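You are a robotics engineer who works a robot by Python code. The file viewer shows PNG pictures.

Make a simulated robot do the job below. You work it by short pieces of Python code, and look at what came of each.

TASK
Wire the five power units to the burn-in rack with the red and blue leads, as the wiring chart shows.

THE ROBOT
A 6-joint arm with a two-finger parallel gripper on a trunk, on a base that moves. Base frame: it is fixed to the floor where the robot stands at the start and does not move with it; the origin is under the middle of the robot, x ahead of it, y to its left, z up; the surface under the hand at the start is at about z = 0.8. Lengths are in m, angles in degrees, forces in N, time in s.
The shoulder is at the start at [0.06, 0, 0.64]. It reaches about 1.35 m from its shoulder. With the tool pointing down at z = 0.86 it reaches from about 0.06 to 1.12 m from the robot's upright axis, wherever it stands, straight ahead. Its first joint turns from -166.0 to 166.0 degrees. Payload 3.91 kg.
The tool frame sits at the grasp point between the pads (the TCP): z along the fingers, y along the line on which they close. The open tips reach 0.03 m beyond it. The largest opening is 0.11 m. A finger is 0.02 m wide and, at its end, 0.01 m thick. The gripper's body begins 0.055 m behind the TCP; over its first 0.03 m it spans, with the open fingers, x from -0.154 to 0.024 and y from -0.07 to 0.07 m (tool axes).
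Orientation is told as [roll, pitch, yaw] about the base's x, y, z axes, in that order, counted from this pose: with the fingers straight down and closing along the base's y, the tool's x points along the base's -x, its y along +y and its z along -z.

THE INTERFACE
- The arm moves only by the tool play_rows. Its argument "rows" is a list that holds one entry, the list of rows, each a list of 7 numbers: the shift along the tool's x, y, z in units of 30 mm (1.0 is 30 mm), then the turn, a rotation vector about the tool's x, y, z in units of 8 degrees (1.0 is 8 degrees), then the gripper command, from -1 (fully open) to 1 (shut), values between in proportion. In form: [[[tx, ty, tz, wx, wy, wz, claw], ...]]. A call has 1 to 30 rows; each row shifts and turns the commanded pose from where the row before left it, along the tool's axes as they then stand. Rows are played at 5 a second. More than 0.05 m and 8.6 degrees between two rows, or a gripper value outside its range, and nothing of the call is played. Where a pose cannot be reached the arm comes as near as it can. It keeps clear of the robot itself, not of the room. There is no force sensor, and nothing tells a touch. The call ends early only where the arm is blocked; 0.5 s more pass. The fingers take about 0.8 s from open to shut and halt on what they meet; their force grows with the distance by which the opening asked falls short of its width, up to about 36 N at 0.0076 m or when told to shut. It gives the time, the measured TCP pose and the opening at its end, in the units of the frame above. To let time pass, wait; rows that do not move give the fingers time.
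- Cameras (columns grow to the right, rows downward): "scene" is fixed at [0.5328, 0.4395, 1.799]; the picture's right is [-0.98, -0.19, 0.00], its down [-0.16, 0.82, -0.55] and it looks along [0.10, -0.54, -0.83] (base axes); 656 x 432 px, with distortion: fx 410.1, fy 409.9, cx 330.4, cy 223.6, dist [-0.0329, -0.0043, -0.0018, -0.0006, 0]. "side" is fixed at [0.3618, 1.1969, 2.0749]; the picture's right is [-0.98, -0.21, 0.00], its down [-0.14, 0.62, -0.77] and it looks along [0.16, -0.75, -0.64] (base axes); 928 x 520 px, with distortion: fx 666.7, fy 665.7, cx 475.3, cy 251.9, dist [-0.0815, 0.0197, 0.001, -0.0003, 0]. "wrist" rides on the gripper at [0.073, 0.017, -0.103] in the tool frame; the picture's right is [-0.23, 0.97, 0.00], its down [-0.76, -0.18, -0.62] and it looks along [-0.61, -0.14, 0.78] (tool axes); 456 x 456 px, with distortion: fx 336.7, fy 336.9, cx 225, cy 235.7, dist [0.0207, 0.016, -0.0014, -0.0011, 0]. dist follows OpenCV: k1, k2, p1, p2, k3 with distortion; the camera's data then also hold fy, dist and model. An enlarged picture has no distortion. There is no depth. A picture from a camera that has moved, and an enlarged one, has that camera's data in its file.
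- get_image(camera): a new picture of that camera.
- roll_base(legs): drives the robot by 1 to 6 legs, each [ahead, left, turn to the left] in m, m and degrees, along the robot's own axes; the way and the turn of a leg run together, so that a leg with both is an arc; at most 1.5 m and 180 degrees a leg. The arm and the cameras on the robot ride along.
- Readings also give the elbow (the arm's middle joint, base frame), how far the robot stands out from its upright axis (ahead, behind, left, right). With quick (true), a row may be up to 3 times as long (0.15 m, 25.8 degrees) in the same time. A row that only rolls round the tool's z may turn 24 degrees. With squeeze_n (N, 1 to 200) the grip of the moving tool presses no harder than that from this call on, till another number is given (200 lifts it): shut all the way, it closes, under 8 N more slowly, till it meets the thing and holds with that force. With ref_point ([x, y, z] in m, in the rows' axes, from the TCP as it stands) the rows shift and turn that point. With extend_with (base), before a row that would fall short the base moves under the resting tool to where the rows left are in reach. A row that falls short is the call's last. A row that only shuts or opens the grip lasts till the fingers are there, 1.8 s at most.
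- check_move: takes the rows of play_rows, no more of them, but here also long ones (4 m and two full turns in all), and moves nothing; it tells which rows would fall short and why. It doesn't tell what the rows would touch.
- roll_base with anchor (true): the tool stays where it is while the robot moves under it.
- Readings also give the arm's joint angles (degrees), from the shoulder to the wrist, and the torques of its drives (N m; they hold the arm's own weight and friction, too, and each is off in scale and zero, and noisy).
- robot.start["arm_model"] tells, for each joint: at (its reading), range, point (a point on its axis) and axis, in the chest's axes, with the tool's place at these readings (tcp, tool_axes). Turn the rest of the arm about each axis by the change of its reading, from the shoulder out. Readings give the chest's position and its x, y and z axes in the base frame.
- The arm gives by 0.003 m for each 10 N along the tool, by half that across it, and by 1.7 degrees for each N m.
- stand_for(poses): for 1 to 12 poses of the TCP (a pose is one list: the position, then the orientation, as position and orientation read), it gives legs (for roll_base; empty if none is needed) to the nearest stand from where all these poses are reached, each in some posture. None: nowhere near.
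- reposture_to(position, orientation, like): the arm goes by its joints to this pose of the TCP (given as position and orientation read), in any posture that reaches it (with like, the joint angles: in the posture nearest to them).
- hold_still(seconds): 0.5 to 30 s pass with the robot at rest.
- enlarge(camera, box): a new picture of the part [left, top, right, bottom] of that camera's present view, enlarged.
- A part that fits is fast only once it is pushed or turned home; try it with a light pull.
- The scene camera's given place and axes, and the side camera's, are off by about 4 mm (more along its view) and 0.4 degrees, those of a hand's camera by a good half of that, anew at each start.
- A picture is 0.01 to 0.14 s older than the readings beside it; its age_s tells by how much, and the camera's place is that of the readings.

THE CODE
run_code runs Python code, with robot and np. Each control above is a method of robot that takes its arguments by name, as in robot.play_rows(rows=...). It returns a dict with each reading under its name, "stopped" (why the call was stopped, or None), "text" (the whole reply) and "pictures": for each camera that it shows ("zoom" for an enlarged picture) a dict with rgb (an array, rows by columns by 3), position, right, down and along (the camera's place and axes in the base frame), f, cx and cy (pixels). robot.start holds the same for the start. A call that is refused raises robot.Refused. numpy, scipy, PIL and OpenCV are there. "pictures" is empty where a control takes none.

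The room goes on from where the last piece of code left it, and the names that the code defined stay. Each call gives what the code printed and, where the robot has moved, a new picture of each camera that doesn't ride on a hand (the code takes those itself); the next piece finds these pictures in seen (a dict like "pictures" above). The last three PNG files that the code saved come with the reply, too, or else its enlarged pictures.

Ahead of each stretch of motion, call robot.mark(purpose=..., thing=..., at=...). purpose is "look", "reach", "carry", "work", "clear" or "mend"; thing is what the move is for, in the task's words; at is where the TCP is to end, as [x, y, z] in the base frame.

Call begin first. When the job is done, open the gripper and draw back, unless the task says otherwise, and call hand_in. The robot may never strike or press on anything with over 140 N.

Request:
begin()

```text
The code runs in /workdir/runs/start0.
time: 0.0
position: [0.3577, -0.4202, 1.2539]
orientation: [0.1, 0.1, -0.1]
opening: 0.11
joint angles: [54.9, -3.3, 0.0, 73.8, 0.0, 109.4, -54.9]
joint torques: [1.45, -19.4, -1.45, -21.68, -0.15, -0.22, 0.1]
elbow: [0.0654, -0.0127, 1.2351]
robot x, y, heading: [0.0007, 0.0, -0.1]
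stands out: [0.514, 0.305, 0.305, 0.491]
chest position: [0.0617, -0.0001, 0.6392]
chest axes: [[1.0, 0.0, -0.0019], [0.0, 1.0, 0.0013], [0.0019, -0.0013, 1.0]]
at 0 s; pictures: scene, side
```

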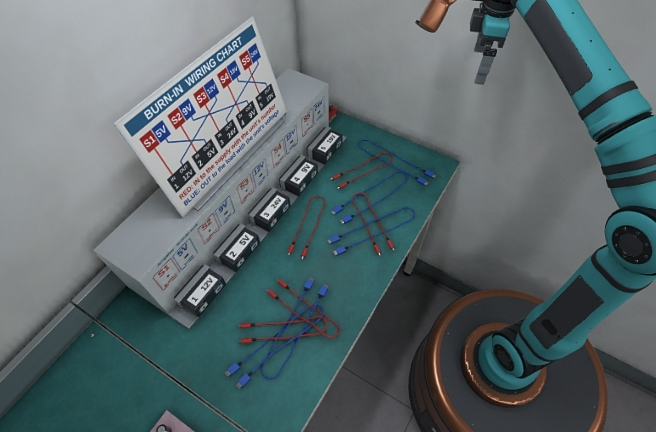

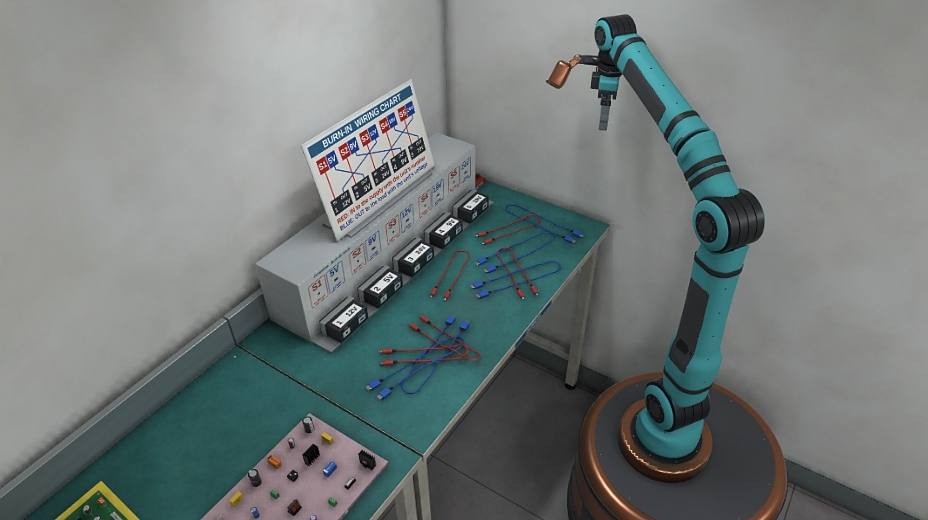

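```python
from PIL import Image
import cv2, json
print(robot.start.keys())
print(robot.start['arm_model'])
for k,p in robot.start['pictures'].items():
    print(k,{a:(b if a!='rgb' else b.shape) for a,b in p.items()})
def save(p,name,scale=1):
    im=Image.fromarray(p['rgb'] if isinstance(p,dict) else p)
    if scale!=1: im=im.resize((int(im.width*scale),int(im.height*scale)),Image.LANCZOS)
    im.save(name)
r=robot.enlarge(camera='scene',box=[110,10,300,220]); z=r['pictures']['zoom']; print({a:(b if a!='rgb' else b.shape) for a,b in z.items()}); save(z,'a.png')
r=robot.enlarge(camera='side',box=[290,70,450,250]); z=r['pictures']['zoom']; save(z,'b.png')
r=robot.get_image(camera='wrist'); z=r['pictures']['wrist']; print({a:(b if a!='rgb' else b.shape) for a,b in z.items()}); save(z,'c.png',2)
print(r['text'])
```

```text
dict_keys(['stopped', 'text', 'time', 'position', 'orientation', 'opening', 'joint angles', 'joint torques', 'elbow', 'robot x, y, heading', 'stands out', 'chest position', 'chest axes', 'pictures', 'arm_model'])
{'at': [54.89, -3.29, 0.0, 73.82, 0.03, 109.41, -54.88], 'range': [[-164.0, 164.0], [-84.0, 118.0], [0.0, 0.0], [2.0, 147.0], [-164.0, 164.0], [-115.0, 115.0], [-172.0, 172.0]], 'point': [[-0.0009, 0.0007, -0.1494], [-0.0012, 0.0009, 0.0006], [-0.0074, 0.0094, 0.1782], [0.0047, -0.0083, 0.5951], [0.0906, -0.1306, 0.6974], [0.2921, -0.4175, 0.8222], [0.2923, -0.4176, 0.7522]], 'axis': [[0.0019, -0.0013, -1.0], [0.818, 0.5752, 0.0008], [0.0, 0.0, 0.0], [0.818, 0.5752, 0.0008], [0.5417, -0.7708, 0.3353], [0.8179, 0.5753, 0.0013], [0.0028, -0.0017, -1.0]], 'slides': [False, False, False, False, False, False, False], 'tcp': [0.2927, -0.4178, 0.6172], 'tool_axes': [[-1.0, 0.0, -0.0028], [0.0, 1.0, -0.0017], [0.0028, -0.0017, -1.0]]}
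scene {'position': array([0.5328, 0.4395, 1.799 ]), 'right': array([-0.982 , -0.1888,  0.    ]), 'down': array([-0.1572,  0.8174, -0.5543]), 'along': array([ 0.1047, -0.5443, -0.8323]), 'f': 410.1, 'cx': 330.4, 'cy': 223.6, 'fy': 409.9, 'dist': array([-0.0329, -0.0043, -0.0018, -0.0006,  0.    ]), 'model': 'radial', 'age_s': 0.07, 'rgb': (432, 656, 3)}
wrist {'position': array([ 0.2842, -0.4038,  1.3571]), 'right': array([ 2.263e-01,  9.741e-01, -4.000e-04]), 'down': array([ 0.7625, -0.1768,  0.6223]), 'along': array([ 0.606 , -0.141 , -0.7828]), 'f': 336.7, 'cx': 225.0, 'cy': 235.7, 'fy': 336.9, 'dist': array([ 0.0207,  0.016 , -0.0014, -0.0011,  0.    ]), 'model': 'radial', 'age_s': 0.083, 'rgb': (456, 456, 3)}
side {'position': array([0.3618, 1.1969, 2.0749]), 'right': array([-0.9771, -0.2129,  0.    ]), 'down': array([-0.1359,  0.6235, -0.77  ]), 'along': array([ 0.1639, -0.7523, -0.6381]), 'f': 666.7, 'cx': 475.3, 'cy': 251.9, 'fy': 665.7, 'dist': array([-0.0815,  0.0197,  0.001 , -0.0003,  0.    ]), 'model': 'radial', 'age_s': 0.064, 'rgb': (520, 928, 3)}
{'position': array([0.5328, 0.4395, 1.799 ]), 'right': array([-0.982 , -0.1888,  0.    ]), 'down': array([-0.1572,  0.8174, -0.5543]), 'along': array([ 0.1047, -0.5443, -0.8323]), 'f': 839.0, 'cx': 588.5, 'cy': 444.2, 'age_s': 0.07, 'rgb': (437, 656, 3)}
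{'position': array([ 0.2842, -0.4038,  1.3571]), 'right': array([ 2.263e-01,  9.741e-01, -4.000e-04]), 'down': array([ 0.7625, -0.1768,  0.6223]), 'along': array([ 0.606 , -0.141 , -0.7828]), 'f': 336.7, 'cx': 225.0, 'cy': 235.7, 'fy': 336.9, 'dist': array([ 0.0207,  0.016 , -0.0014, -0.0011,  0.    ]), 'model': 'radial', 'age_s': 0.083, 'rgb': (456, 456, 3)}
taken
at 0 s; pictures: a.png, b.png, c.png
```

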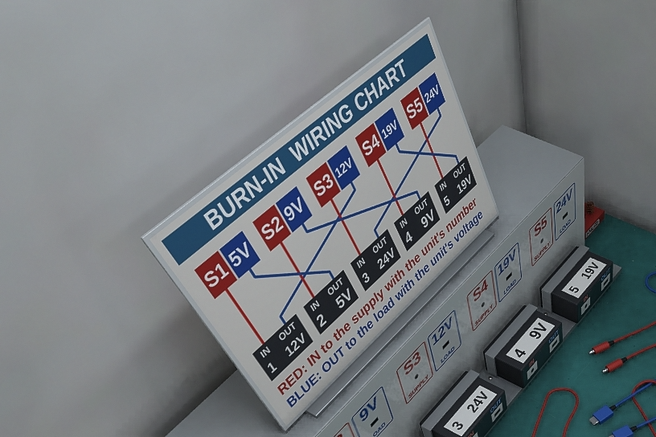

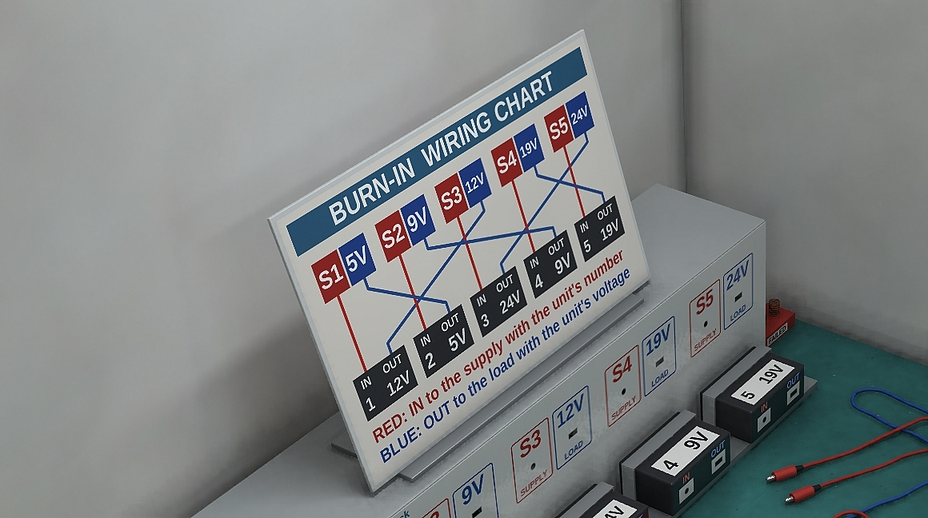

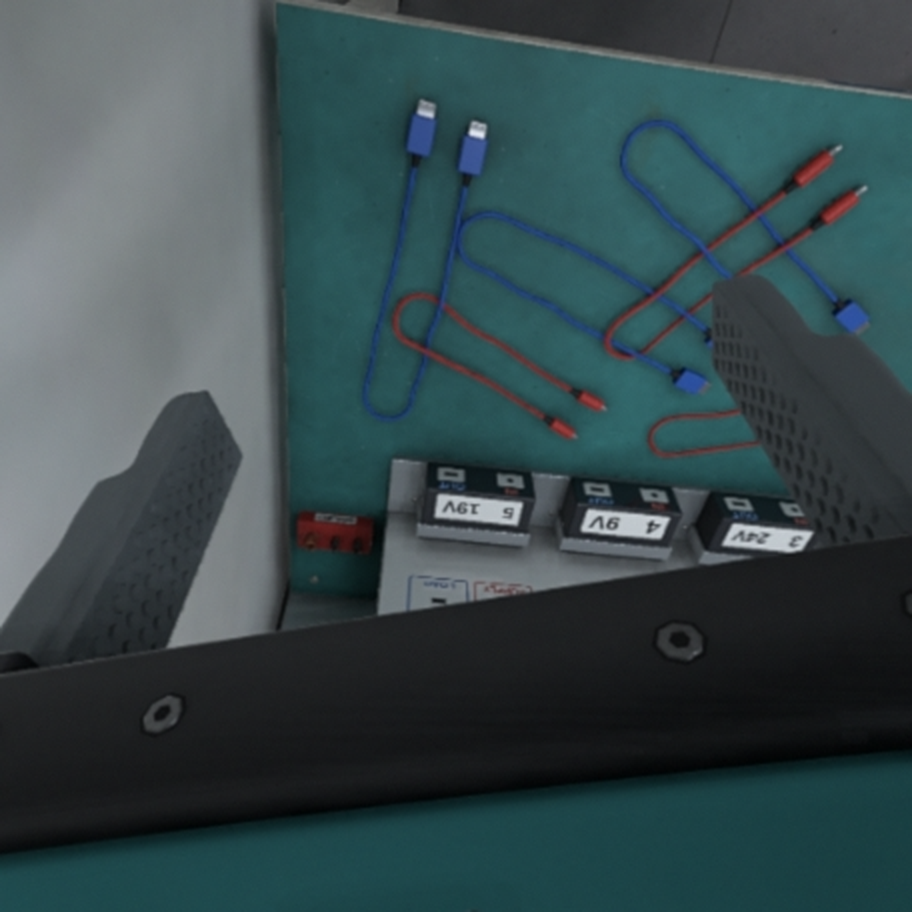

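```python
Z={}
def zoom(cam,box,name=None):
    r=robot.enlarge(camera=cam,box=box); z=r['pictures']['zoom']
    if name: save(z,name+'.png'); Z[name]=z
    return z
zoom('side',[290,235,420,355],'s1');zoom('side',[380,150,510,285],'s2');zoom('side',[440,190,600,310],'s3')
for k in Z: print(k,Z[k]['f'],Z[k]['cx'],Z[k]['cy'],Z[k]['rgb'].shape)
```

```text
s1 2854.0 981.9 73.0 (518, 928, 3)
s2 2547.9 580.3 391.3 (518, 928, 3)
s3 2866.4 270.6 267.4 (518, 928, 3)
at 0 s; pictures: s1.png, s2.png, s3.png
```

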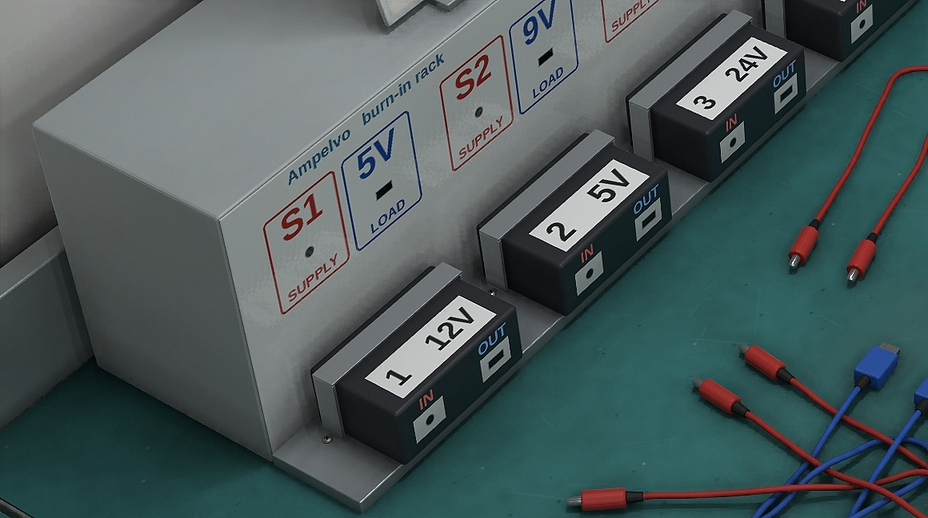

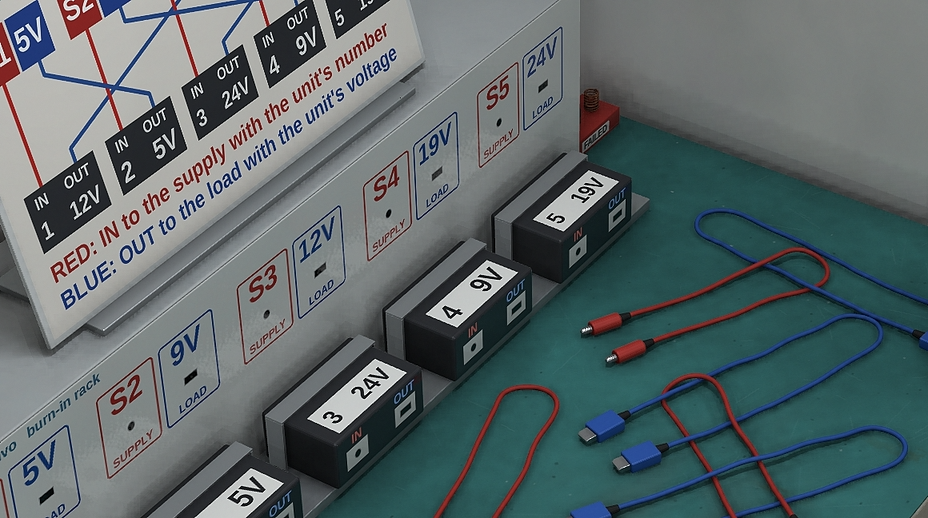

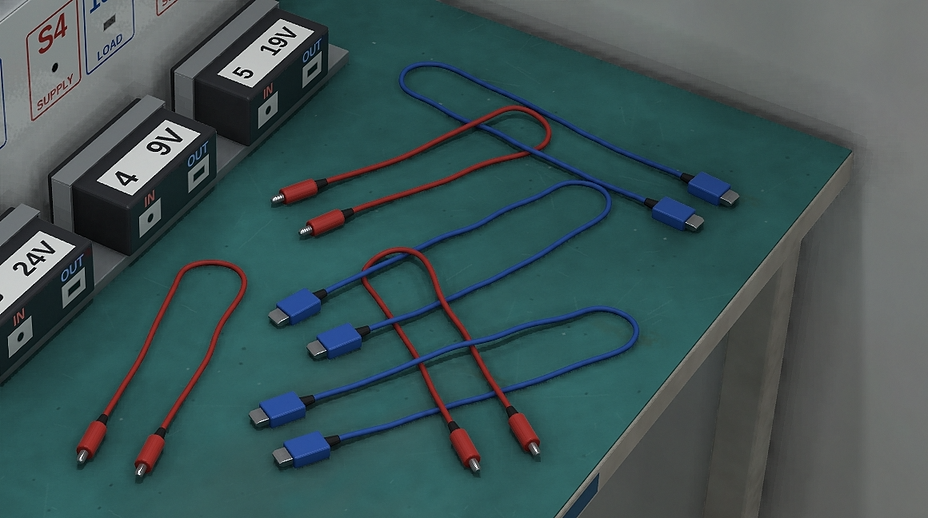

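```python
zoom('side',[350,305,500,410],'s4');zoom('scene',[215,265,355,400],'c1');zoom('scene',[280,130,445,270],'c2')
for k in Z: print(k,Z[k]['f'],Z[k]['cx'],Z[k]['cy'],Z[k]['rgb'].shape)
```

```text
s1 2854.0 981.9 73.0 (518, 928, 3)
s2 2547.9 580.3 391.3 (518, 928, 3)
s3 2866.4 270.6 267.4 (518, 928, 3)
s4 3254.3 711.1 -259.7 (518, 928, 3)
c1 1308.1 474.2 -132.3 (437, 656, 3)
c2 1275.5 227.4 292.0 (437, 656, 3)
at 0 s; pictures: s4.png, c1.png, c2.png
```

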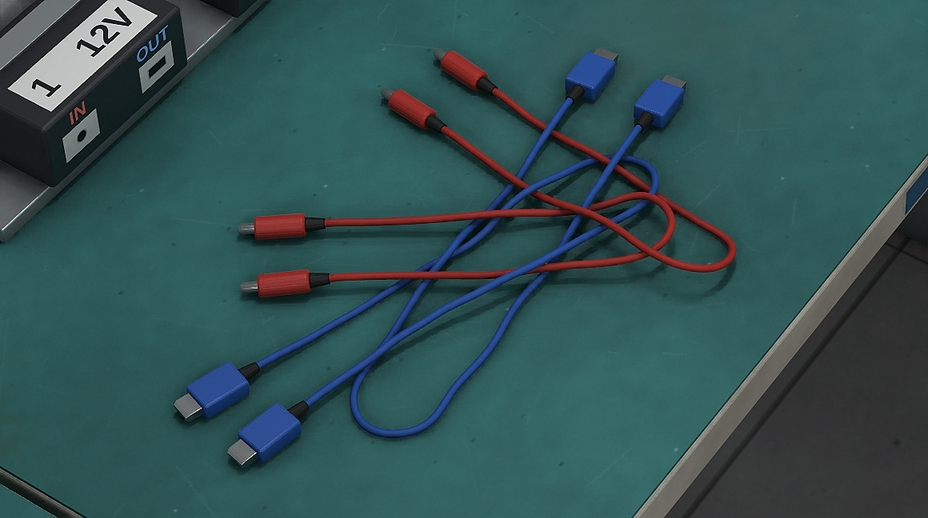

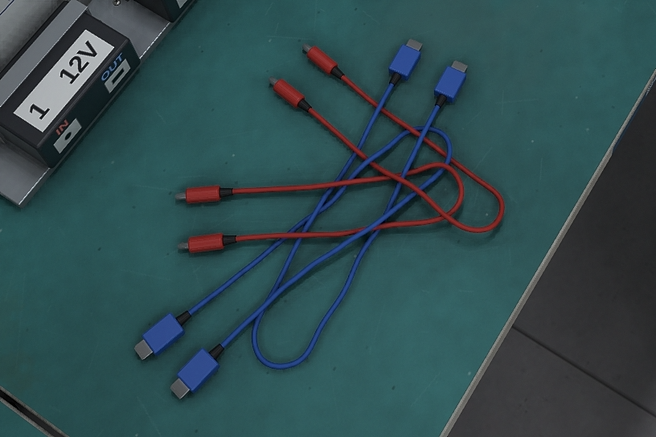

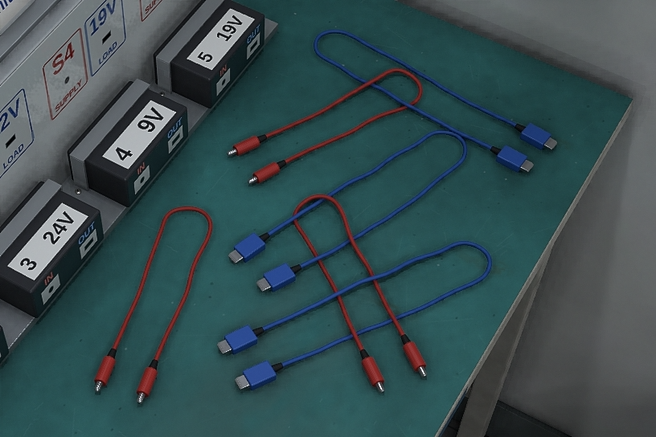

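```python
np.set_printoptions(precision=4,suppress=True,linewidth=160)
def ray(p,u,v):
    fy=p.get('fy',p['f'])
    if 'dist' in p:
        K=np.array([[p['f'],0,p['cx']],[0,fy,p['cy']],[0,0,1]])
        x,y=cv2.undistortPoints(np.array([[[u,v]]],float),K,np.array(p['dist']))[0,0]
    else: x,y=(u-p['cx'])/p['f'],(v-p['cy'])/fy
    d=x*np.array(p['right'])+y*np.array(p['down'])+np.array(p['along'])
    return np.array(p['position']),d/np.linalg.norm(d)
def proj(p,P):
    P=np.atleast_2d(np.array(P,float))-p['position']
    c=np.stack([P@p['right'],P@p['down'],P@p['along']],1)
    fy=p.get('fy',p['f'])
    K=np.array([[p['f'],0,p['cx']],[0,fy,p['cy']],[0,0,1]])
    o=cv2.projectPoints(c,np.zeros(3),np.zeros(3),K,np.array(p.get('dist',np.zeros(5)),float))[0][:,0]
    return o if len(o)>1 else o[0]
def tri(*obs):
    A=np.zeros((3,3));b=np.zeros(3);rs=[]
    for p,u,v in obs:
        o,d=ray(p,u,v);M=np.eye(3)-np.outer(d,d);A+=M;b+=M@o;rs.append((o,M))
    X=np.linalg.solve(A,b)
    return X,[round(float(np.linalg.norm(M@(X-o)))*1000,1) for o,M in rs]
def onz(p,u,v,z):
    o,d=ray(p,u,v);return o+d*(z-o[2])/d[2]
for a,b in [((187,405),(144,349)),((241,453),(180,389)),((245,229),(181,196)),((248,288),(184,246)),((605,54),(414,46)),((674,82),(458,66))]:
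    print(tri((Z['s4'],*a),(Z['c1'],*b)))
for a,b in [((728,198),(551,144)),((694,222),(527,166)),((279,317),(237,256)),((317,349),(264,284)),((259,417),(225,347)),((284,457),(242,382)),((82,458),(98,388)),((851,151),(631,96))]:
    print(tri((Z['s3'],*a),(Z['c2'],*b)))
zoom('scene',[150,235,260,320],'c3');zoom('scene',[195,180,305,265],'c4');zoom('scene',[250,95,360,205],'c5')
```

```text
(array([0.8239, 0.2517, 0.8018]), [7.3, 7.3])
(array([0.7889, 0.2736, 0.8017]), [7.1, 7.1])
(array([0.8336, 0.1348, 0.8002]), [7.2, 7.2])
(array([0.8192, 0.1725, 0.8002]), [7.4, 7.4])
(array([ 0.6794, -0.0211,  0.8102]), [6.8, 6.8])
(array([ 0.6394, -0.0116,  0.807 ]), [6.1, 6.1])
(array([ 0.379 , -0.4257,  0.8258]), [6.9, 6.9])
(array([ 0.4   , -0.3956,  0.8235]), [6.4, 6.4])
(array([ 0.6632, -0.248 ,  0.8088]), [7.4, 7.4])
(array([ 0.6319, -0.2209,  0.8092]), [6.9, 6.9])
(array([ 0.655 , -0.1467,  0.8092]), [7.1, 7.1])
(array([ 0.6325, -0.1151,  0.8071]), [6.2, 6.2])
(array([ 0.7582, -0.0861,  0.8064]), [6.8, 6.8])
(array([ 0.2978, -0.5194,  0.8112]), [6.3, 6.3])
at 0 s; pictures: c3.png, c4.png, c5.png
```

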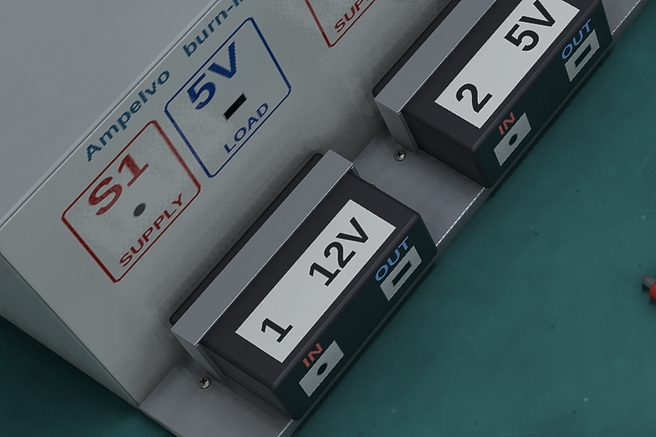

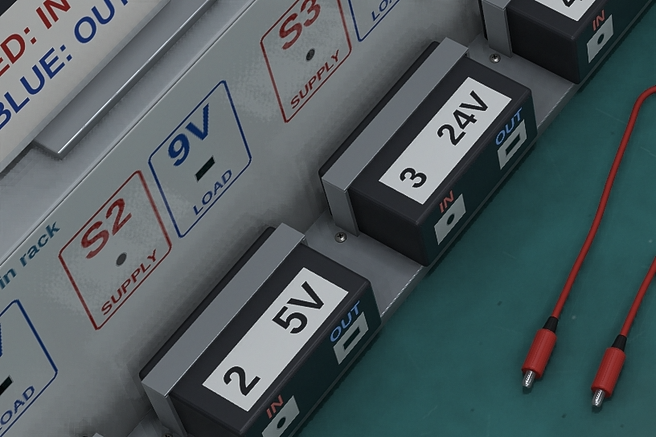

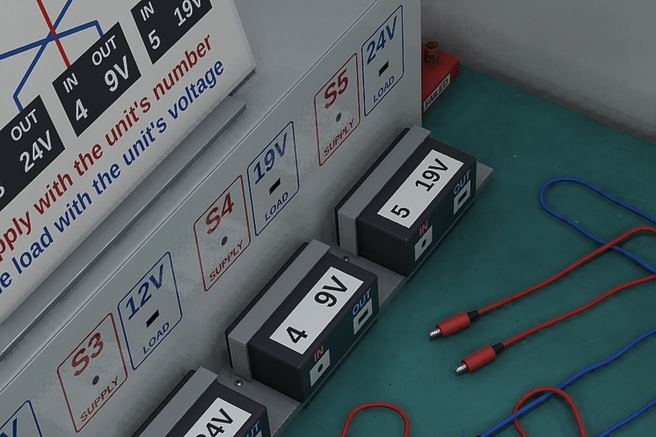

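```python
zoom('wrist',[170,30,330,190],'w1');zoom('wrist',[290,30,450,190],'w2');zoom('wrist',[190,170,410,320],'w3')
for k in ['w1','w2','w3']: print(k,{a:(b if a!='rgb' else b.shape) for a,b in Z[k].items()})
for k in ['w1','w2','w3']: save(Z[k],k+'.png',2)
```

```text
w1 {'position': array([ 0.2842, -0.4038,  1.3571]), 'right': array([ 0.2263,  0.9741, -0.0004]), 'down': array([ 0.7625, -0.1768,  0.6223]), 'along': array([ 0.606 , -0.141 , -0.7828]), 'f': 961.4, 'cx': 156.6, 'cy': 582.8, 'age_s': 0.083, 'rgb': (456, 456, 3)}
w2 {'position': array([ 0.2842, -0.4038,  1.3571]), 'right': array([ 0.2263,  0.9741, -0.0004]), 'down': array([ 0.7625, -0.1768,  0.6223]), 'along': array([ 0.606 , -0.141 , -0.7828]), 'f': 970.4, 'cx': -185.6, 'cy': 585.1, 'age_s': 0.083, 'rgb': (456, 456, 3)}
w3 {'position': array([ 0.2842, -0.4038,  1.3571]), 'right': array([ 0.2263,  0.9741, -0.0004]), 'down': array([ 0.7625, -0.1768,  0.6223]), 'along': array([ 0.606 , -0.141 , -0.7828]), 'f': 701.3, 'cx': 72.7, 'cy': 208.5, 'age_s': 0.083, 'rgb': (456, 456, 3)}
at 0 s; pictures: w1.png, w2.png, w3.png
```

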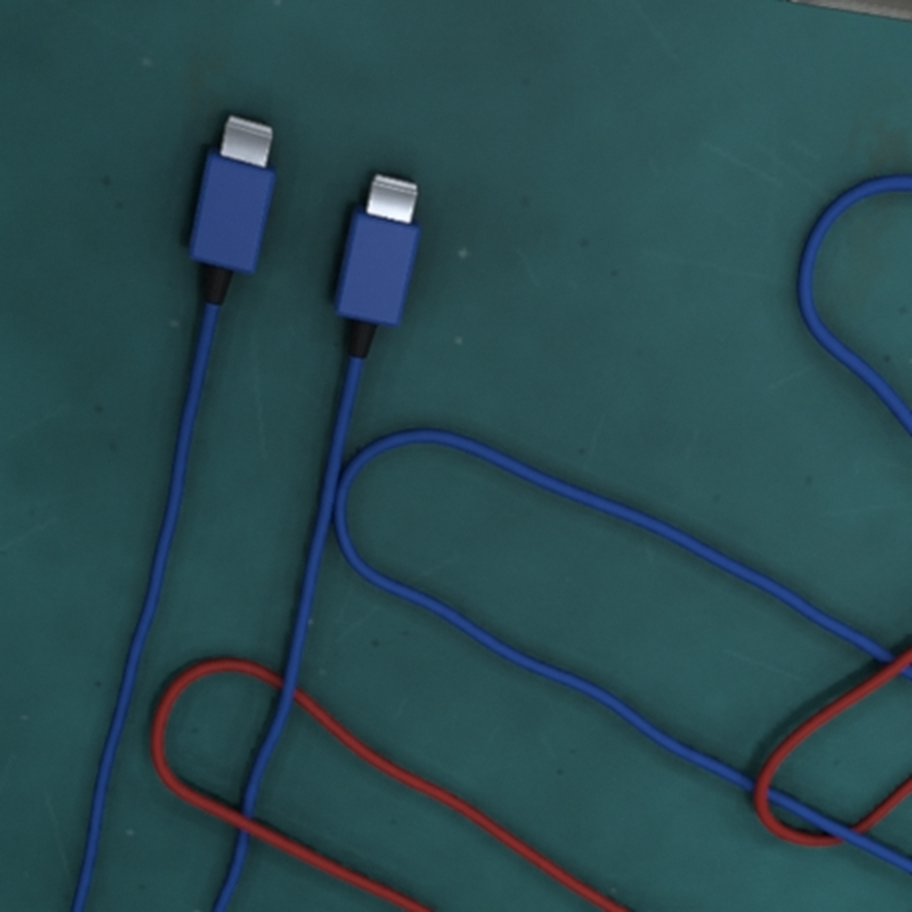

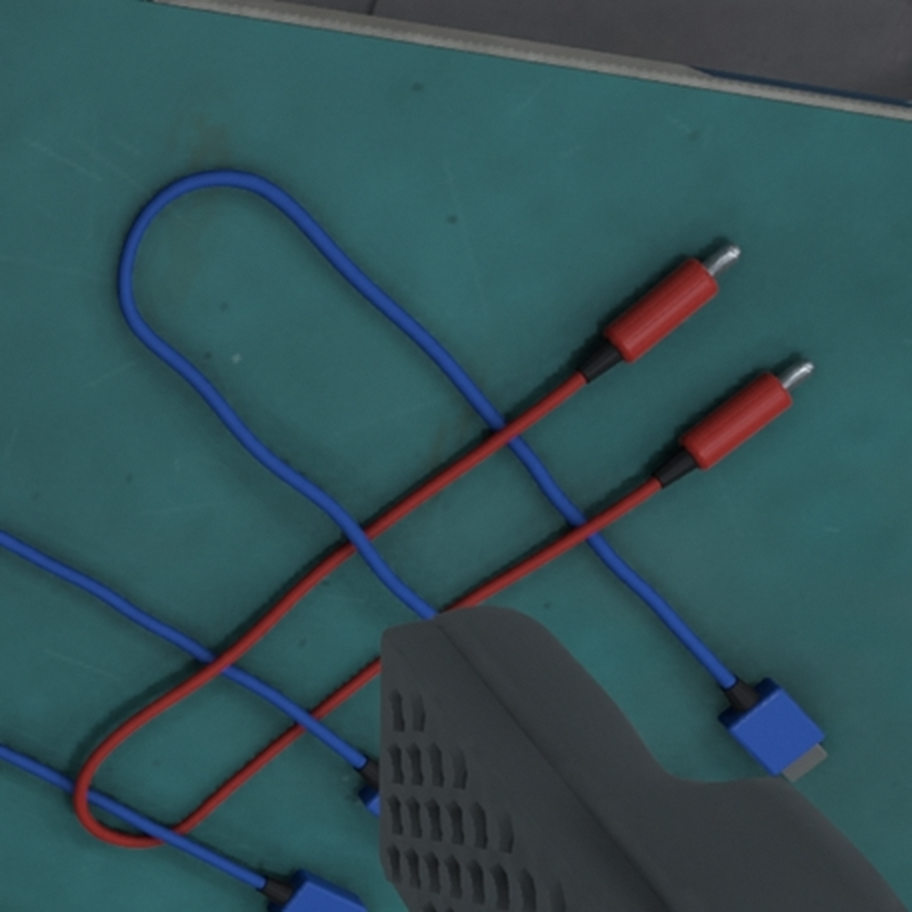

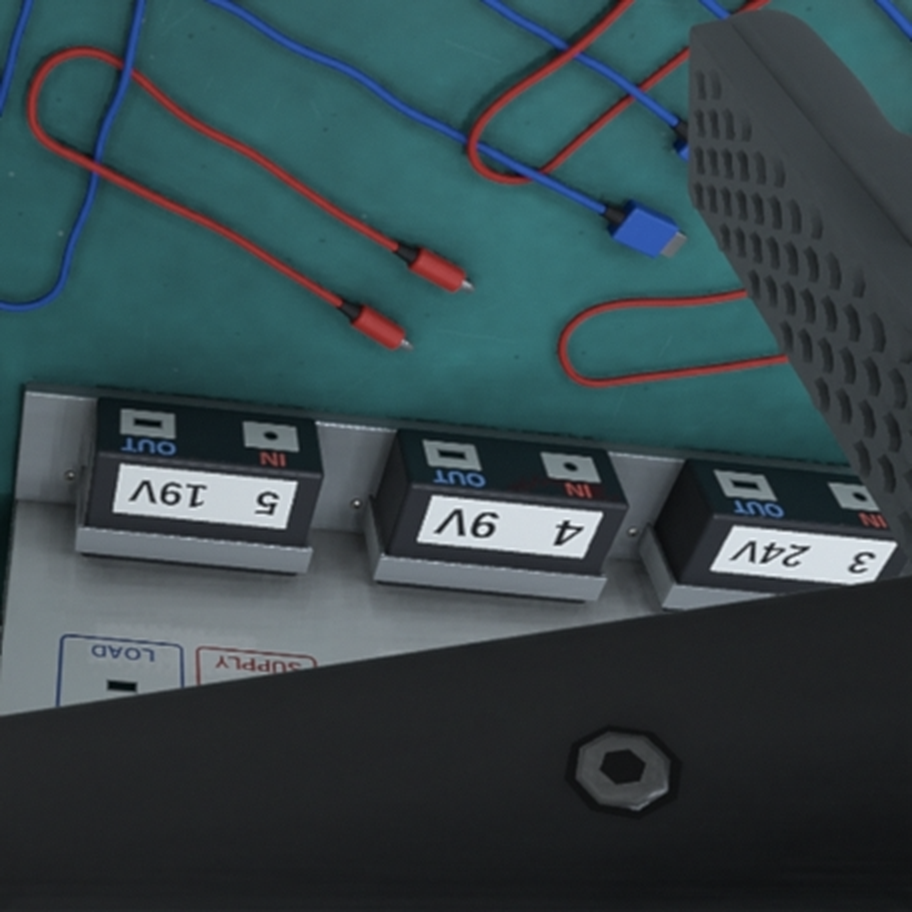

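```python
zoom('side',[520,10,680,140],'g1');zoom('scene',[400,0,540,100],'g2')
P=np.array(robot.start['position'])
for k in ['g1','g2']:
    print(k,proj(Z[k],[P,P+[0,.055,-.03],P+[0,-.055,-.03],Z['w1']['position']]))
zoom('side',[430,140,630,400],'g3')
```

```text
g1 [[489.5359 397.0723]
 [478.6908 475.6536]
 [488.9571 399.7393]
 [623.9353 274.593 ]]
g2 [[369.708  245.6194]
 [353.2523 360.2586]
 [351.7751 235.4144]
 [600.8804  84.5114]]
at 0 s; pictures: g1.png, g2.png, g3.png
```

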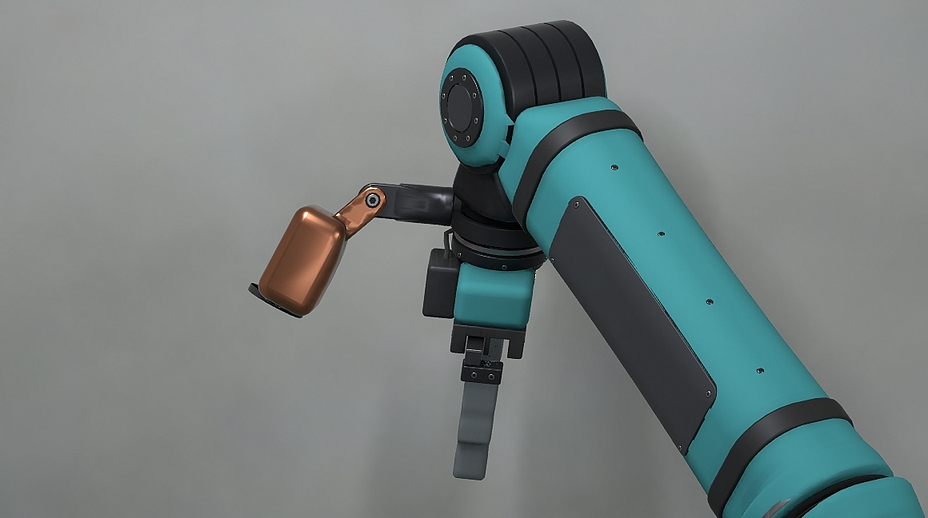

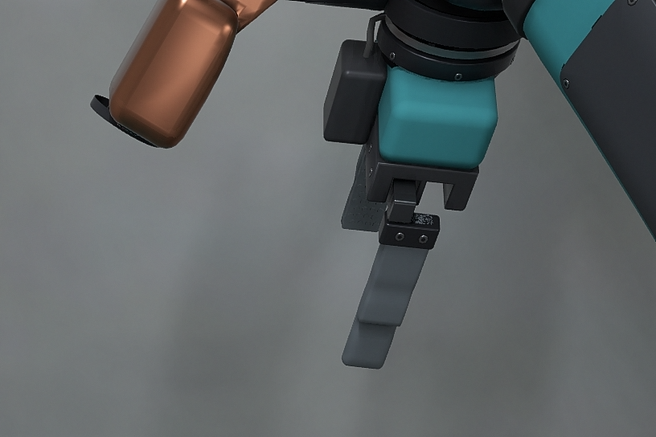

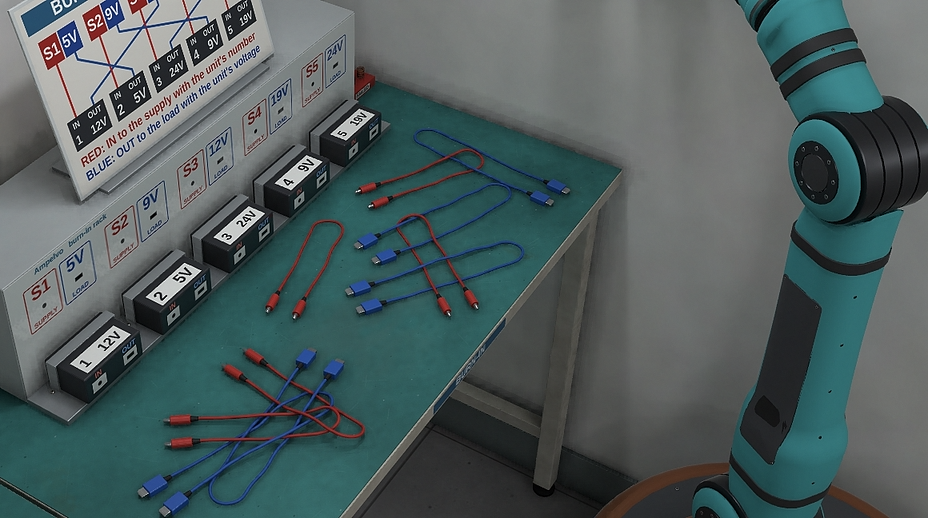

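```python
from scipy.spatial.transform import Rotation as Rot
from scipy.optimize import least_squares
R0=np.diag([-1.,1,-1])
def Rof(o): return Rot.from_euler('xyz',o,degrees=True).as_matrix()@R0
def oof(R): return Rot.from_matrix(R@R0).as_euler('xyz',degrees=True)
st=robot.start
for k in Z: Z[k]['cam']={'s':'side','c':'scene','w':'wrist'}.get(k[0]) 
Z['g1']['cam']='side';Z['g2']['cam']='scene';Z['g3']['cam']='side'
CAL={'scene':np.zeros(6),'side':np.zeros(6),'wrist':np.zeros(6)}
def cor(p,cal=None):
    c=(cal or CAL)[p['cam']]
    M=np.stack([p['right'],p['down'],p['along']],1)
    U,_,Vt=np.linalg.svd(M);M=U@Vt
    q=dict(p);q['position']=np.array(p['position'])+M@c[:3]
    M2=M@Rot.from_rotvec(c[3:]).as_matrix()
    q['right'],q['down'],q['along']=M2.T
    return q
OBS=[]
def add(pic,d,s=1,sig=1.0):
    for n,(u,v) in d.items(): OBS.append((pic,n,(u+.5)/s-.5,(v+.5)/s-.5,sig))
add('s1',dict(S1=(309,252),L1=(384,190),S2=(479,112),L2=(545,57),I1=(430,419),O1=(496,361),I2=(590,273),O2=(648,219),I3=(733,142),O3=(786,92)))
add('s2',dict(S2=(131,426),L2=(191,377),S3=(266,314),L3=(320,272),S4=(388,213),L4=(437,174),S5=(499,122),L5=(543,87),I3=(358,453),O3=(405,409),I4=(473,347),O4=(516,307),I5=(578,251),O5=(617,214)))
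add('c3',dict(S1=(139,210),L1=(235,106),I1=(321,369),O1=(402,272),I2=(513,139),O2=(583,56)))
add('c4',dict(S2=(121,260),L2=(205,168),S3=(310,55),I2=(281,417),O2=(351,340),I3=(450,219),O3=(512,150),I4=(600,40)))
add('c5',dict(S3=(95,380),L3=(153,318),S4=(224,242),L4=(275,187),S5=(339,117),L5=(384,68),I4=(320,368),O4=(362,317),I5=(423,243),O5=(461,198)))
add('w3',dict(O5=(147,423),I5=(271,436),O4=(452,455),I4=(571,467),O3=(745,485),I3=(861,496),L5=(122,686)),2)
# strain relief / cable junctions
add('s4',dict(j1=(258,367),j2=(307,405),j3=(325,223),j4=(329,278),j5=(443,128),j6=(495,91),j7=(571,98),j8=(640,125)),1,1.5)
add('c1',dict(j1=(190,314),j2=(222,347),j3=(232,191),j4=(236,239),j5=(311,109),j6=(342,76),j7=(392,84),j8=(438,105)),1,1.5)
add('s3',dict(k1=(683,176),k2=(646,202),k3=(327,182),k4=(353,211),k5=(326,292),k6=(369,329),k7=(314,399),k8=(340,438),k9=(106,416),k10=(162,429),k11=(451,424),k12=(510,408)),1,1.5)
add('c2',dict(k1=(518,126),k2=(493,149),k3=(266,137),k4=(286,162),k5=(267,234),k6=(300,266),k7=(262,329),k8=(282,363),k9=(113,350),k10=(156,361),k11=(362,350),k12=(404,336)),1,1.5)
add('w1',dict(k1=(213,304),k2=(357,356)),2,1.5)
add('w2',dict(k12=(584,376),k11=(657,482),k8=(729,686),k6=(364,765),k5=(264,884)),2,1.5)
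add('w3',dict(k3=(343,305),k4=(400,250),k5=(606,211)),2,1.5)
names=sorted({o[1] for o in OBS})
X0={n:tri(*[(Z[o[0]],o[2],o[3]) for o in OBS if o[1]==n])[0] for n in names}
Rt=Rof(st['orientation']);Pt=np.array(st['position'])
def res(x):
    cal={'scene':x[:6],'side':x[6:12],'wrist':x[12:18]};zj=x[18]
    pts=dict(zip(names,x[19:].reshape(-1,3)))
    C={k:cor(Z[k],cal) for k in {o[0] for o in OBS}|{'g1','g2'}}
    r=[]
    for pic,n,u,v,s in OBS: r+=list((proj(C[pic],pts[n])-[u,v])/s)
    for c,sp,sa in [('scene',.004,.4),('side',.004,.4),('wrist',.0025,.25)]:
        r+=list(cal[c][:3]/sp)+list(cal[c][3:]/np.radians(sa))
    for n in names:
        if n[0] in 'jk': r.append((pts[n][2]-zj)/.001)
    for g in 'SLIO':
        zs=np.array([pts[g+str(i)][2] for i in range(1,6)]); r+=list((zs-zs.mean())/.0003)
    tip=Pt+Rt@[0,.064,.03]
    r+=list((proj(C['g1'],tip)-[469,478])/4)+list((proj(C['g2'],tip)-[362,367])/4)
    return np.array(r)
x0=np.r_[np.zeros(18),.81,np.concatenate([X0[n] for n in names])]
s=least_squares(res,x0,x_scale=.001)
x=s.x;print(s.cost,len(s.fun));print(x[:18].reshape(3,6)*[1e3,1e3,1e3,57.3,57.3,57.3],x[18])
CAL={'scene':x[:6],'side':x[6:12],'wrist':x[12:18]}
PT=dict(zip(names,x[19:].reshape(-1,3)))
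for n in names: print(n,PT[n])
print(s.fun[-4:])
```

```text
41.6349447163211 272
[[-1.8042  1.3294 -2.5696 -0.0743 -0.2233 -0.0376]
 [ 1.4701 -0.6228  1.5853 -0.1136  0.164  -0.2226]
 [-0.2921 -2.1802 -0.5546  0.083  -0.0858  0.0926]] 0.8068713327651542
I1 [0.9254 0.1185 0.8294]
I2 [ 0.8728 -0.0234  0.8293]
I3 [ 0.8195 -0.1621  0.8294]
I4 [ 0.7668 -0.3022  0.8294]
I5 [ 0.7141 -0.4431  0.8294]
L1 [0.9741 0.0332 0.9281]
L2 [ 0.9213 -0.1073  0.9281]
L3 [ 0.8681 -0.2474  0.928 ]
L4 [ 0.8152 -0.3877  0.9281]
L5 [ 0.7624 -0.5283  0.9281]
O1 [0.904  0.062  0.8289]
O2 [ 0.8513 -0.0777  0.8291]
O3 [ 0.7984 -0.2172  0.8291]
O4 [ 0.7461 -0.3589  0.8291]
O5 [ 0.6932 -0.4996  0.829 ]
S1 [0.9961 0.0943 0.9294]
S2 [ 0.9431 -0.0459  0.9294]
S3 [ 0.8906 -0.1866  0.9294]
S4 [ 0.8377 -0.3264  0.9294]
S5 [ 0.7846 -0.4677  0.9294]
j1 [0.7947 0.2269 0.8067]
j2 [0.7639 0.2447 0.8069]
j3 [0.7911 0.1298 0.8069]
j4 [0.7775 0.1654 0.8071]
j5 [0.7495 0.0517 0.8068]
j6 [0.7304 0.019  0.8067]
j7 [0.6887 0.0167 0.8071]
j8 [0.6479 0.0278 0.8071]
k1 [ 0.4116 -0.4618  0.8064]
k10 [ 0.7128 -0.1192  0.8069]
k11 [ 0.5311 -0.1649  0.807 ]
k12 [ 0.4959 -0.1873  0.8074]
k2 [ 0.4339 -0.4269  0.8061]
k3 [ 0.6608 -0.3976  0.8068]
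k4 [ 0.636  -0.3684  0.8071]
k5 [ 0.6374 -0.2767  0.8072]
k6 [ 0.6012 -0.2455  0.8072]
k7 [ 0.6235 -0.17    0.8067]
k8 [ 0.5998 -0.1379  0.8065]
k9 [ 0.7522 -0.1232  0.8069]
[0.3375 0.3798 0.3433 0.0822]
at 0 s; pictures: none, as the robot has not moved
```

```python
def C(k): return cor(Z[k])
d=(PT['S1']-PT['S5'])+(PT['L1']-PT['L5'])+(PT['I1']-PT['I5'])+(PT['O1']-PT['O5']);d[2]=0;B=d/np.linalg.norm(d);A=np.array([B[1],-B[0],0]);UP=np.array([0,0,1.])
RK=np.stack([A,B,UP],1);print(np.degrees(np.arctan2(A[1],A[0])))
def rk(P): return np.array(P)@RK
def kr(p): return np.array(p)@RK.T
for n in names:
    if n[0] in 'SLIO': print(n,rk(PT[n]))
def zoom(cam,box,name=None):
    r=robot.enlarge(camera=cam,box=[float(b) for b in box]); z=r['pictures']['zoom'];z['cam']=cam
    if name: save(z,name+'.png'); Z[name]=z
    return z
zoom('scene',[110,10,300,220],'ca');zoom('side',[290,70,450,250],'sa')
for nm,a,b in [('chartTL',(143,237),(268,218)),('chartTR',(429,18),(582,31)),('chartBL',(286,430),(372,492)),('chartBR',(498,218),(650,281)),('racktopfrontR',(583,157),(766,220)),('racktopbackR',(502,127),(657,185))]:
    X,e=tri((C('ca'),*a),(C('sa'),*b));print(nm,rk(X),e)
print('table corner',rk(tri((C('s3'),851,151),(C('c2'),631,96))[0]))
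for nm,uv in dict(plateFL=(362,511),plateBL=(273,459)).items(): print(nm,rk(onz(C('s1'),*uv,.802)))
# unit top corners
for nm,a,b in [('label',(364,376),(235,334)),('label',(404,399),(281,362)),('label',(496,315),(394,224)),('strap',(312,373),(171,329)),('strap',(330,384),(192,341))]:
    X,e=tri((C('s1'),*a),(C('c3'),*b));print(nm,rk(X),e)
# housing in tool frame, intersect with plane y=0 and triangulate
def tool(X,P=Pt,R=Rt): return (X-P)@R
for nm,a,b in [('plate tip',(250,288),(92,103)),('cu low near',(298,316),(165,147)),('cu near left',(260,287),(111,113)),('flange screw',(504,267),(458,76)),('screw',(474,375),(399,237)),('screw',(491,376),(423,238)),('body',(522,357),(465,209)),('body',(451,351),(367,200))]:
    X,e=tri((C('g1'),*a),(C('g2'),*b));print(nm,tool(X),e)
zoom('side',[535,40,600,100],'g4');zoom('scene',[405,0,475,45],'g5');zoom('wrist',[350,120,456,290],'g6')
```

```text
-20.62048989376829
I1 [0.8244 0.4368 0.8294]
I2 [0.8251 0.2855 0.8293]
I3 [0.8241 0.1369 0.8294]
I4 [ 0.8241 -0.0128  0.8294]
I5 [ 0.8244 -0.1633  0.8294]
L1 [0.9    0.3742 0.9281]
L2 [0.9001 0.224  0.9281]
L3 [0.8996 0.0742 0.928 ]
L4 [ 0.8995 -0.0758  0.9281]
L5 [ 0.8996 -0.226   0.9281]
O1 [0.8243 0.3764 0.8289]
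O2 [0.8241 0.2271 0.8291]
O3 [0.8238 0.0779 0.8291]
O4 [ 0.8247 -0.0731  0.8291]
O5 [ 0.8247 -0.2235  0.829 ]
S1 [0.8991 0.4391 0.9294]
S2 [0.8989 0.2892 0.9294]
S3 [0.8993 0.139  0.9294]
S4 [ 0.899  -0.0105  0.9294]
S5 [ 0.899  -0.1614  0.9294]
chartTL [1.0047 0.3184 1.2624] [0.6, 0.6]
chartTR [ 1.0123 -0.1202  1.2551] [0.1, 0.1]
chartBL [0.9341 0.3183 1.0017] [0.8, 0.8]
chartBR [ 0.926  -0.0993  1.0072] [0.3, 0.3]
racktopfrontR [ 0.9023 -0.2844  0.9962] [0.7, 0.7]
racktopbackR [ 1.0426 -0.2751  1.0006] [0.4, 0.4]
table corner [ 0.4661 -0.4037  0.7884]
plateFL [0.8287 0.4962 0.802 ]
plateBL [0.9013 0.4946 0.802 ]
label [0.8579 0.4504 0.8589] [0.7, 0.7]
label [0.8308 0.4484 0.8537] [0.4, 0.4]
label [0.8341 0.3625 0.8501] [0.5, 0.5]
strap [0.8868 0.4644 0.8573] [0.4, 0.4]
strap [0.8752 0.4629 0.8536] [0.1, 0.1]
plate tip [-0.1601  0.0255 -0.0723] [0.1, 0.1]
cu low near [-0.1236  0.0599 -0.0732] [1.0, 1.0]
cu near left [-0.1506  0.0616 -0.0897] [0.8, 0.8]
flange screw [ 0.0021  0.0352 -0.1079] [0.1, 0.1]
screw [-0.0071  0.0741 -0.0504] [0.1, 0.1]
screw [ 0.0038  0.074  -0.051 ] [0.1, 0.1]
body [ 0.0215  0.0578 -0.0582] [0.1, 0.1]
body [-0.0239  0.0579 -0.0574] [0.1, 0.1]
at 0 s; pictures: g4.png, g5.png, g6.png
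```

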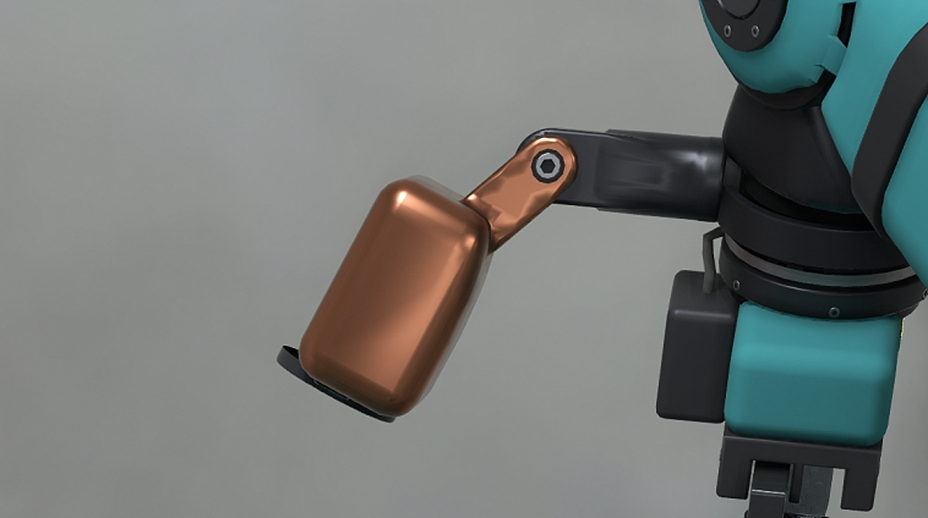

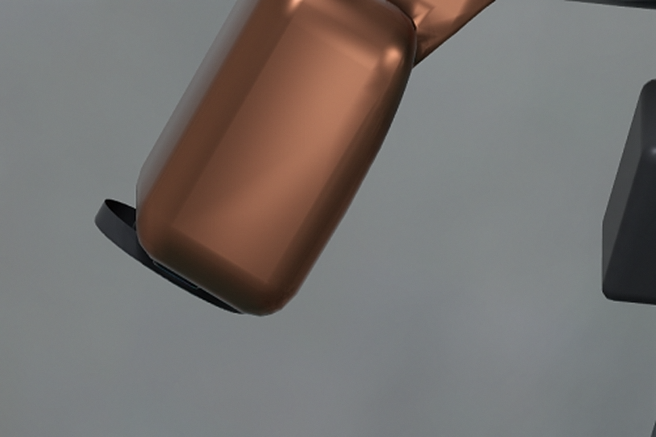

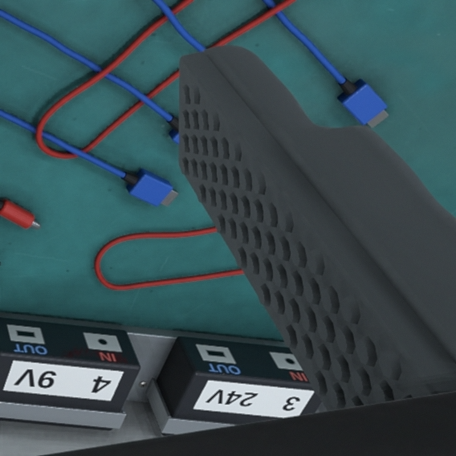

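```python
from PIL import ImageDraw
def ortho(pics,u0,u1,v0,v1,res=.001,z=.804):
    # picture: up = +u (toward rack), left = +v
    us=np.arange(u1,u0,-res);vs=np.arange(v1,v0,-res)
    V,U=np.meshgrid(vs,us);P=kr(np.stack([U.ravel(),V.ravel(),np.full(U.size,z)],1))
    out=np.zeros((len(us),len(vs),3),np.float32);W=np.zeros(U.shape,np.float32)
    for p in pics:
        q=cor(p);Q=P-q['position'];dz=Q@q['along']
        if 'dist' in q: uv=proj(q,P)
        else: uv=np.stack([Q@q['right']/dz*q['f']+q['cx'],Q@q['down']/dz*q['f']+q['cy']],1)
        mx=uv[:,0].reshape(U.shape).astype(np.float32);my=uv[:,1].reshape(U.shape).astype(np.float32)
        h,w=p['rgb'].shape[:2]
        m=np.clip(np.minimum(np.minimum(mx,w-1-mx),np.minimum(my,h-1-my)),0,30)*(dz.reshape(U.shape)>0)
        out+=cv2.remap(p['rgb'],mx,my,cv2.INTER_CUBIC)*m[...,None];W+=m
    return np.clip(out/np.maximum(W,1e-6)[...,None],0,255).astype(np.uint8)
def boxfor(cam,pts,m=5):
    p=dict(robot.start['pictures'][cam]);p['cam']=cam
    uv=np.atleast_2d(proj(cor(p),pts));h,w=p['rgb'].shape[:2]
    lo=uv.min(0)-m;hi=uv.max(0)+m
    return [max(0,lo[0]),max(0,lo[1]),min(w,hi[0]),min(h,hi[1])]
def grid(img,u0,u1,v0,v1,res,step=.05):
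    im=Image.fromarray(img);d=ImageDraw.Draw(im)
    for u in np.arange(np.ceil(u0/step)*step,u1,step):
        y=(u1-u)/res;d.line([0,y,8,y],fill='yellow');d.text((10,y-5),'%.2f'%u,fill='yellow')
        for v in np.arange(np.ceil(v0/step)*step,v1,step):
            x=(v1-v)/res;d.ellipse([x-1,y-1,x+1,y+1],fill='yellow')
    for v in np.arange(np.ceil(v0/step)*step,v1,step):
        x=(v1-v)/res;d.text((x-12,im.height-12),'%.2f'%v,fill='yellow')
    return im
def tmap(cam='scene',name='map',u0=.44,u1=.92,v0=-.42,v1=.62,res=.00075,nv=4,nu=2):
    pics=[]
    us=np.linspace(u0,u1,nu+1);vs=np.linspace(v0,v1,nv+1)
    for i in range(nu):
        for j in range(nv):
            pts=kr([[a,b,.804] for a in us[i:i+2] for b in vs[j:j+2]])
            pics.append(zoom(cam,boxfor(cam,pts)))
    img=ortho(pics,u0,u1,v0,v1,res)
    grid(img,u0,u1,v0,v1,res).save(name+'.png');return img
m=tmap();m=tmap('side','map2')
```

```text
at 0 s; pictures: map.png, map2.png
```

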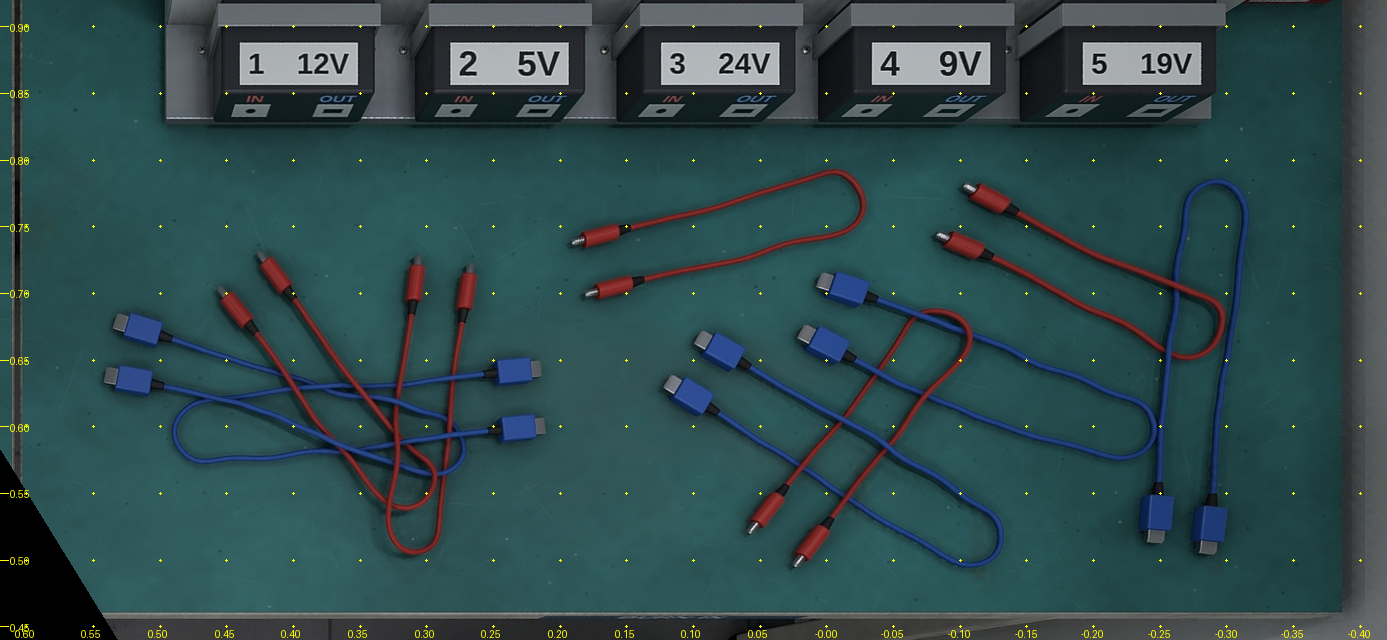

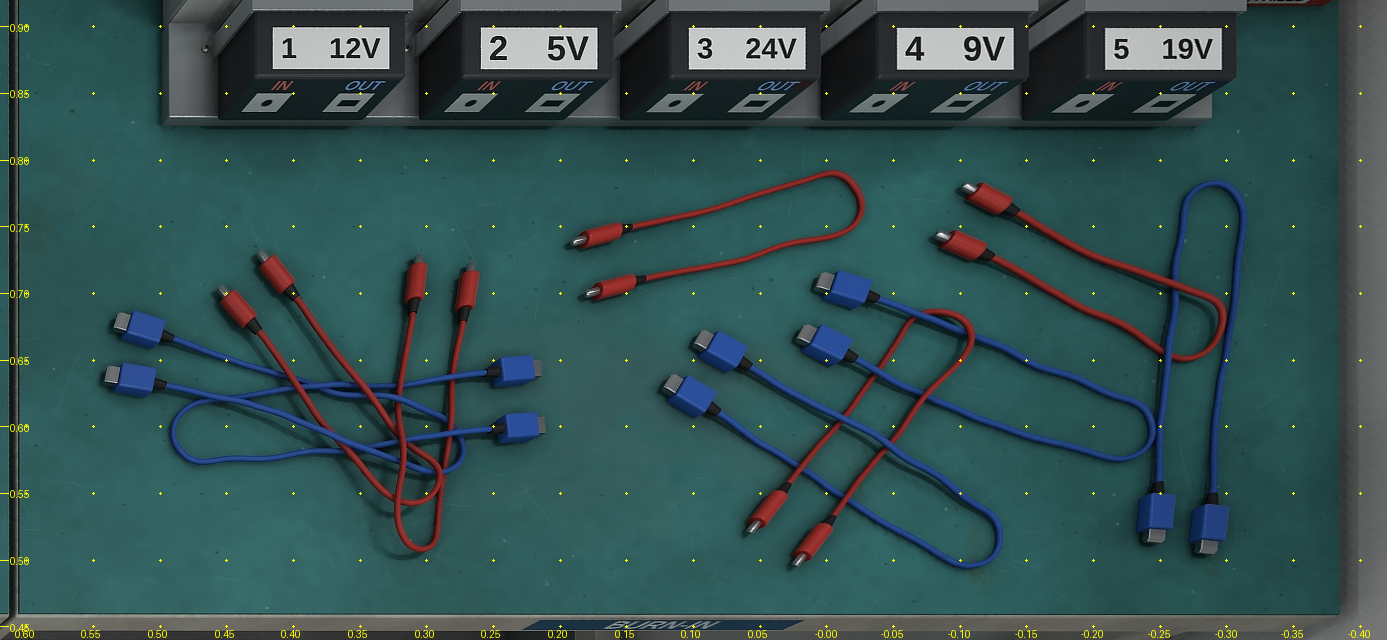

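```python
def omap(cam,name,u0,u1,v0,v1,res=.0003,nu=1,nv=1,z=.804,g=True):
    pics=[]
    us=np.linspace(u0,u1,nu+1);vs=np.linspace(v0,v1,nv+1)
    for i in range(nu):
        for j in range(nv):
            pts=kr([[a,b,z] for a in us[i:i+2] for b in vs[j:j+2]])
            pics.append(zoom(cam,boxfor(cam,pts,2)))
    img=ortho(pics,u0,u1,v0,v1,res,z)
    (grid(img,u0,u1,v0,v1,res) if g else Image.fromarray(img)).save(name+'.png');return img
omap('scene','m1',.49,.68,.22,.51,.00025,1,2);omap('side','m2',.49,.68,.22,.51,.00025,1,2)
z=zoom('side',boxfor('side',kr([[.5,.1,.8],[.8,-.33,.8],[.5,-.33,.8],[.72,.1,.8]])),'m3')
```

```text
at 0 s; pictures: m1.png, m2.png, m3.png
```

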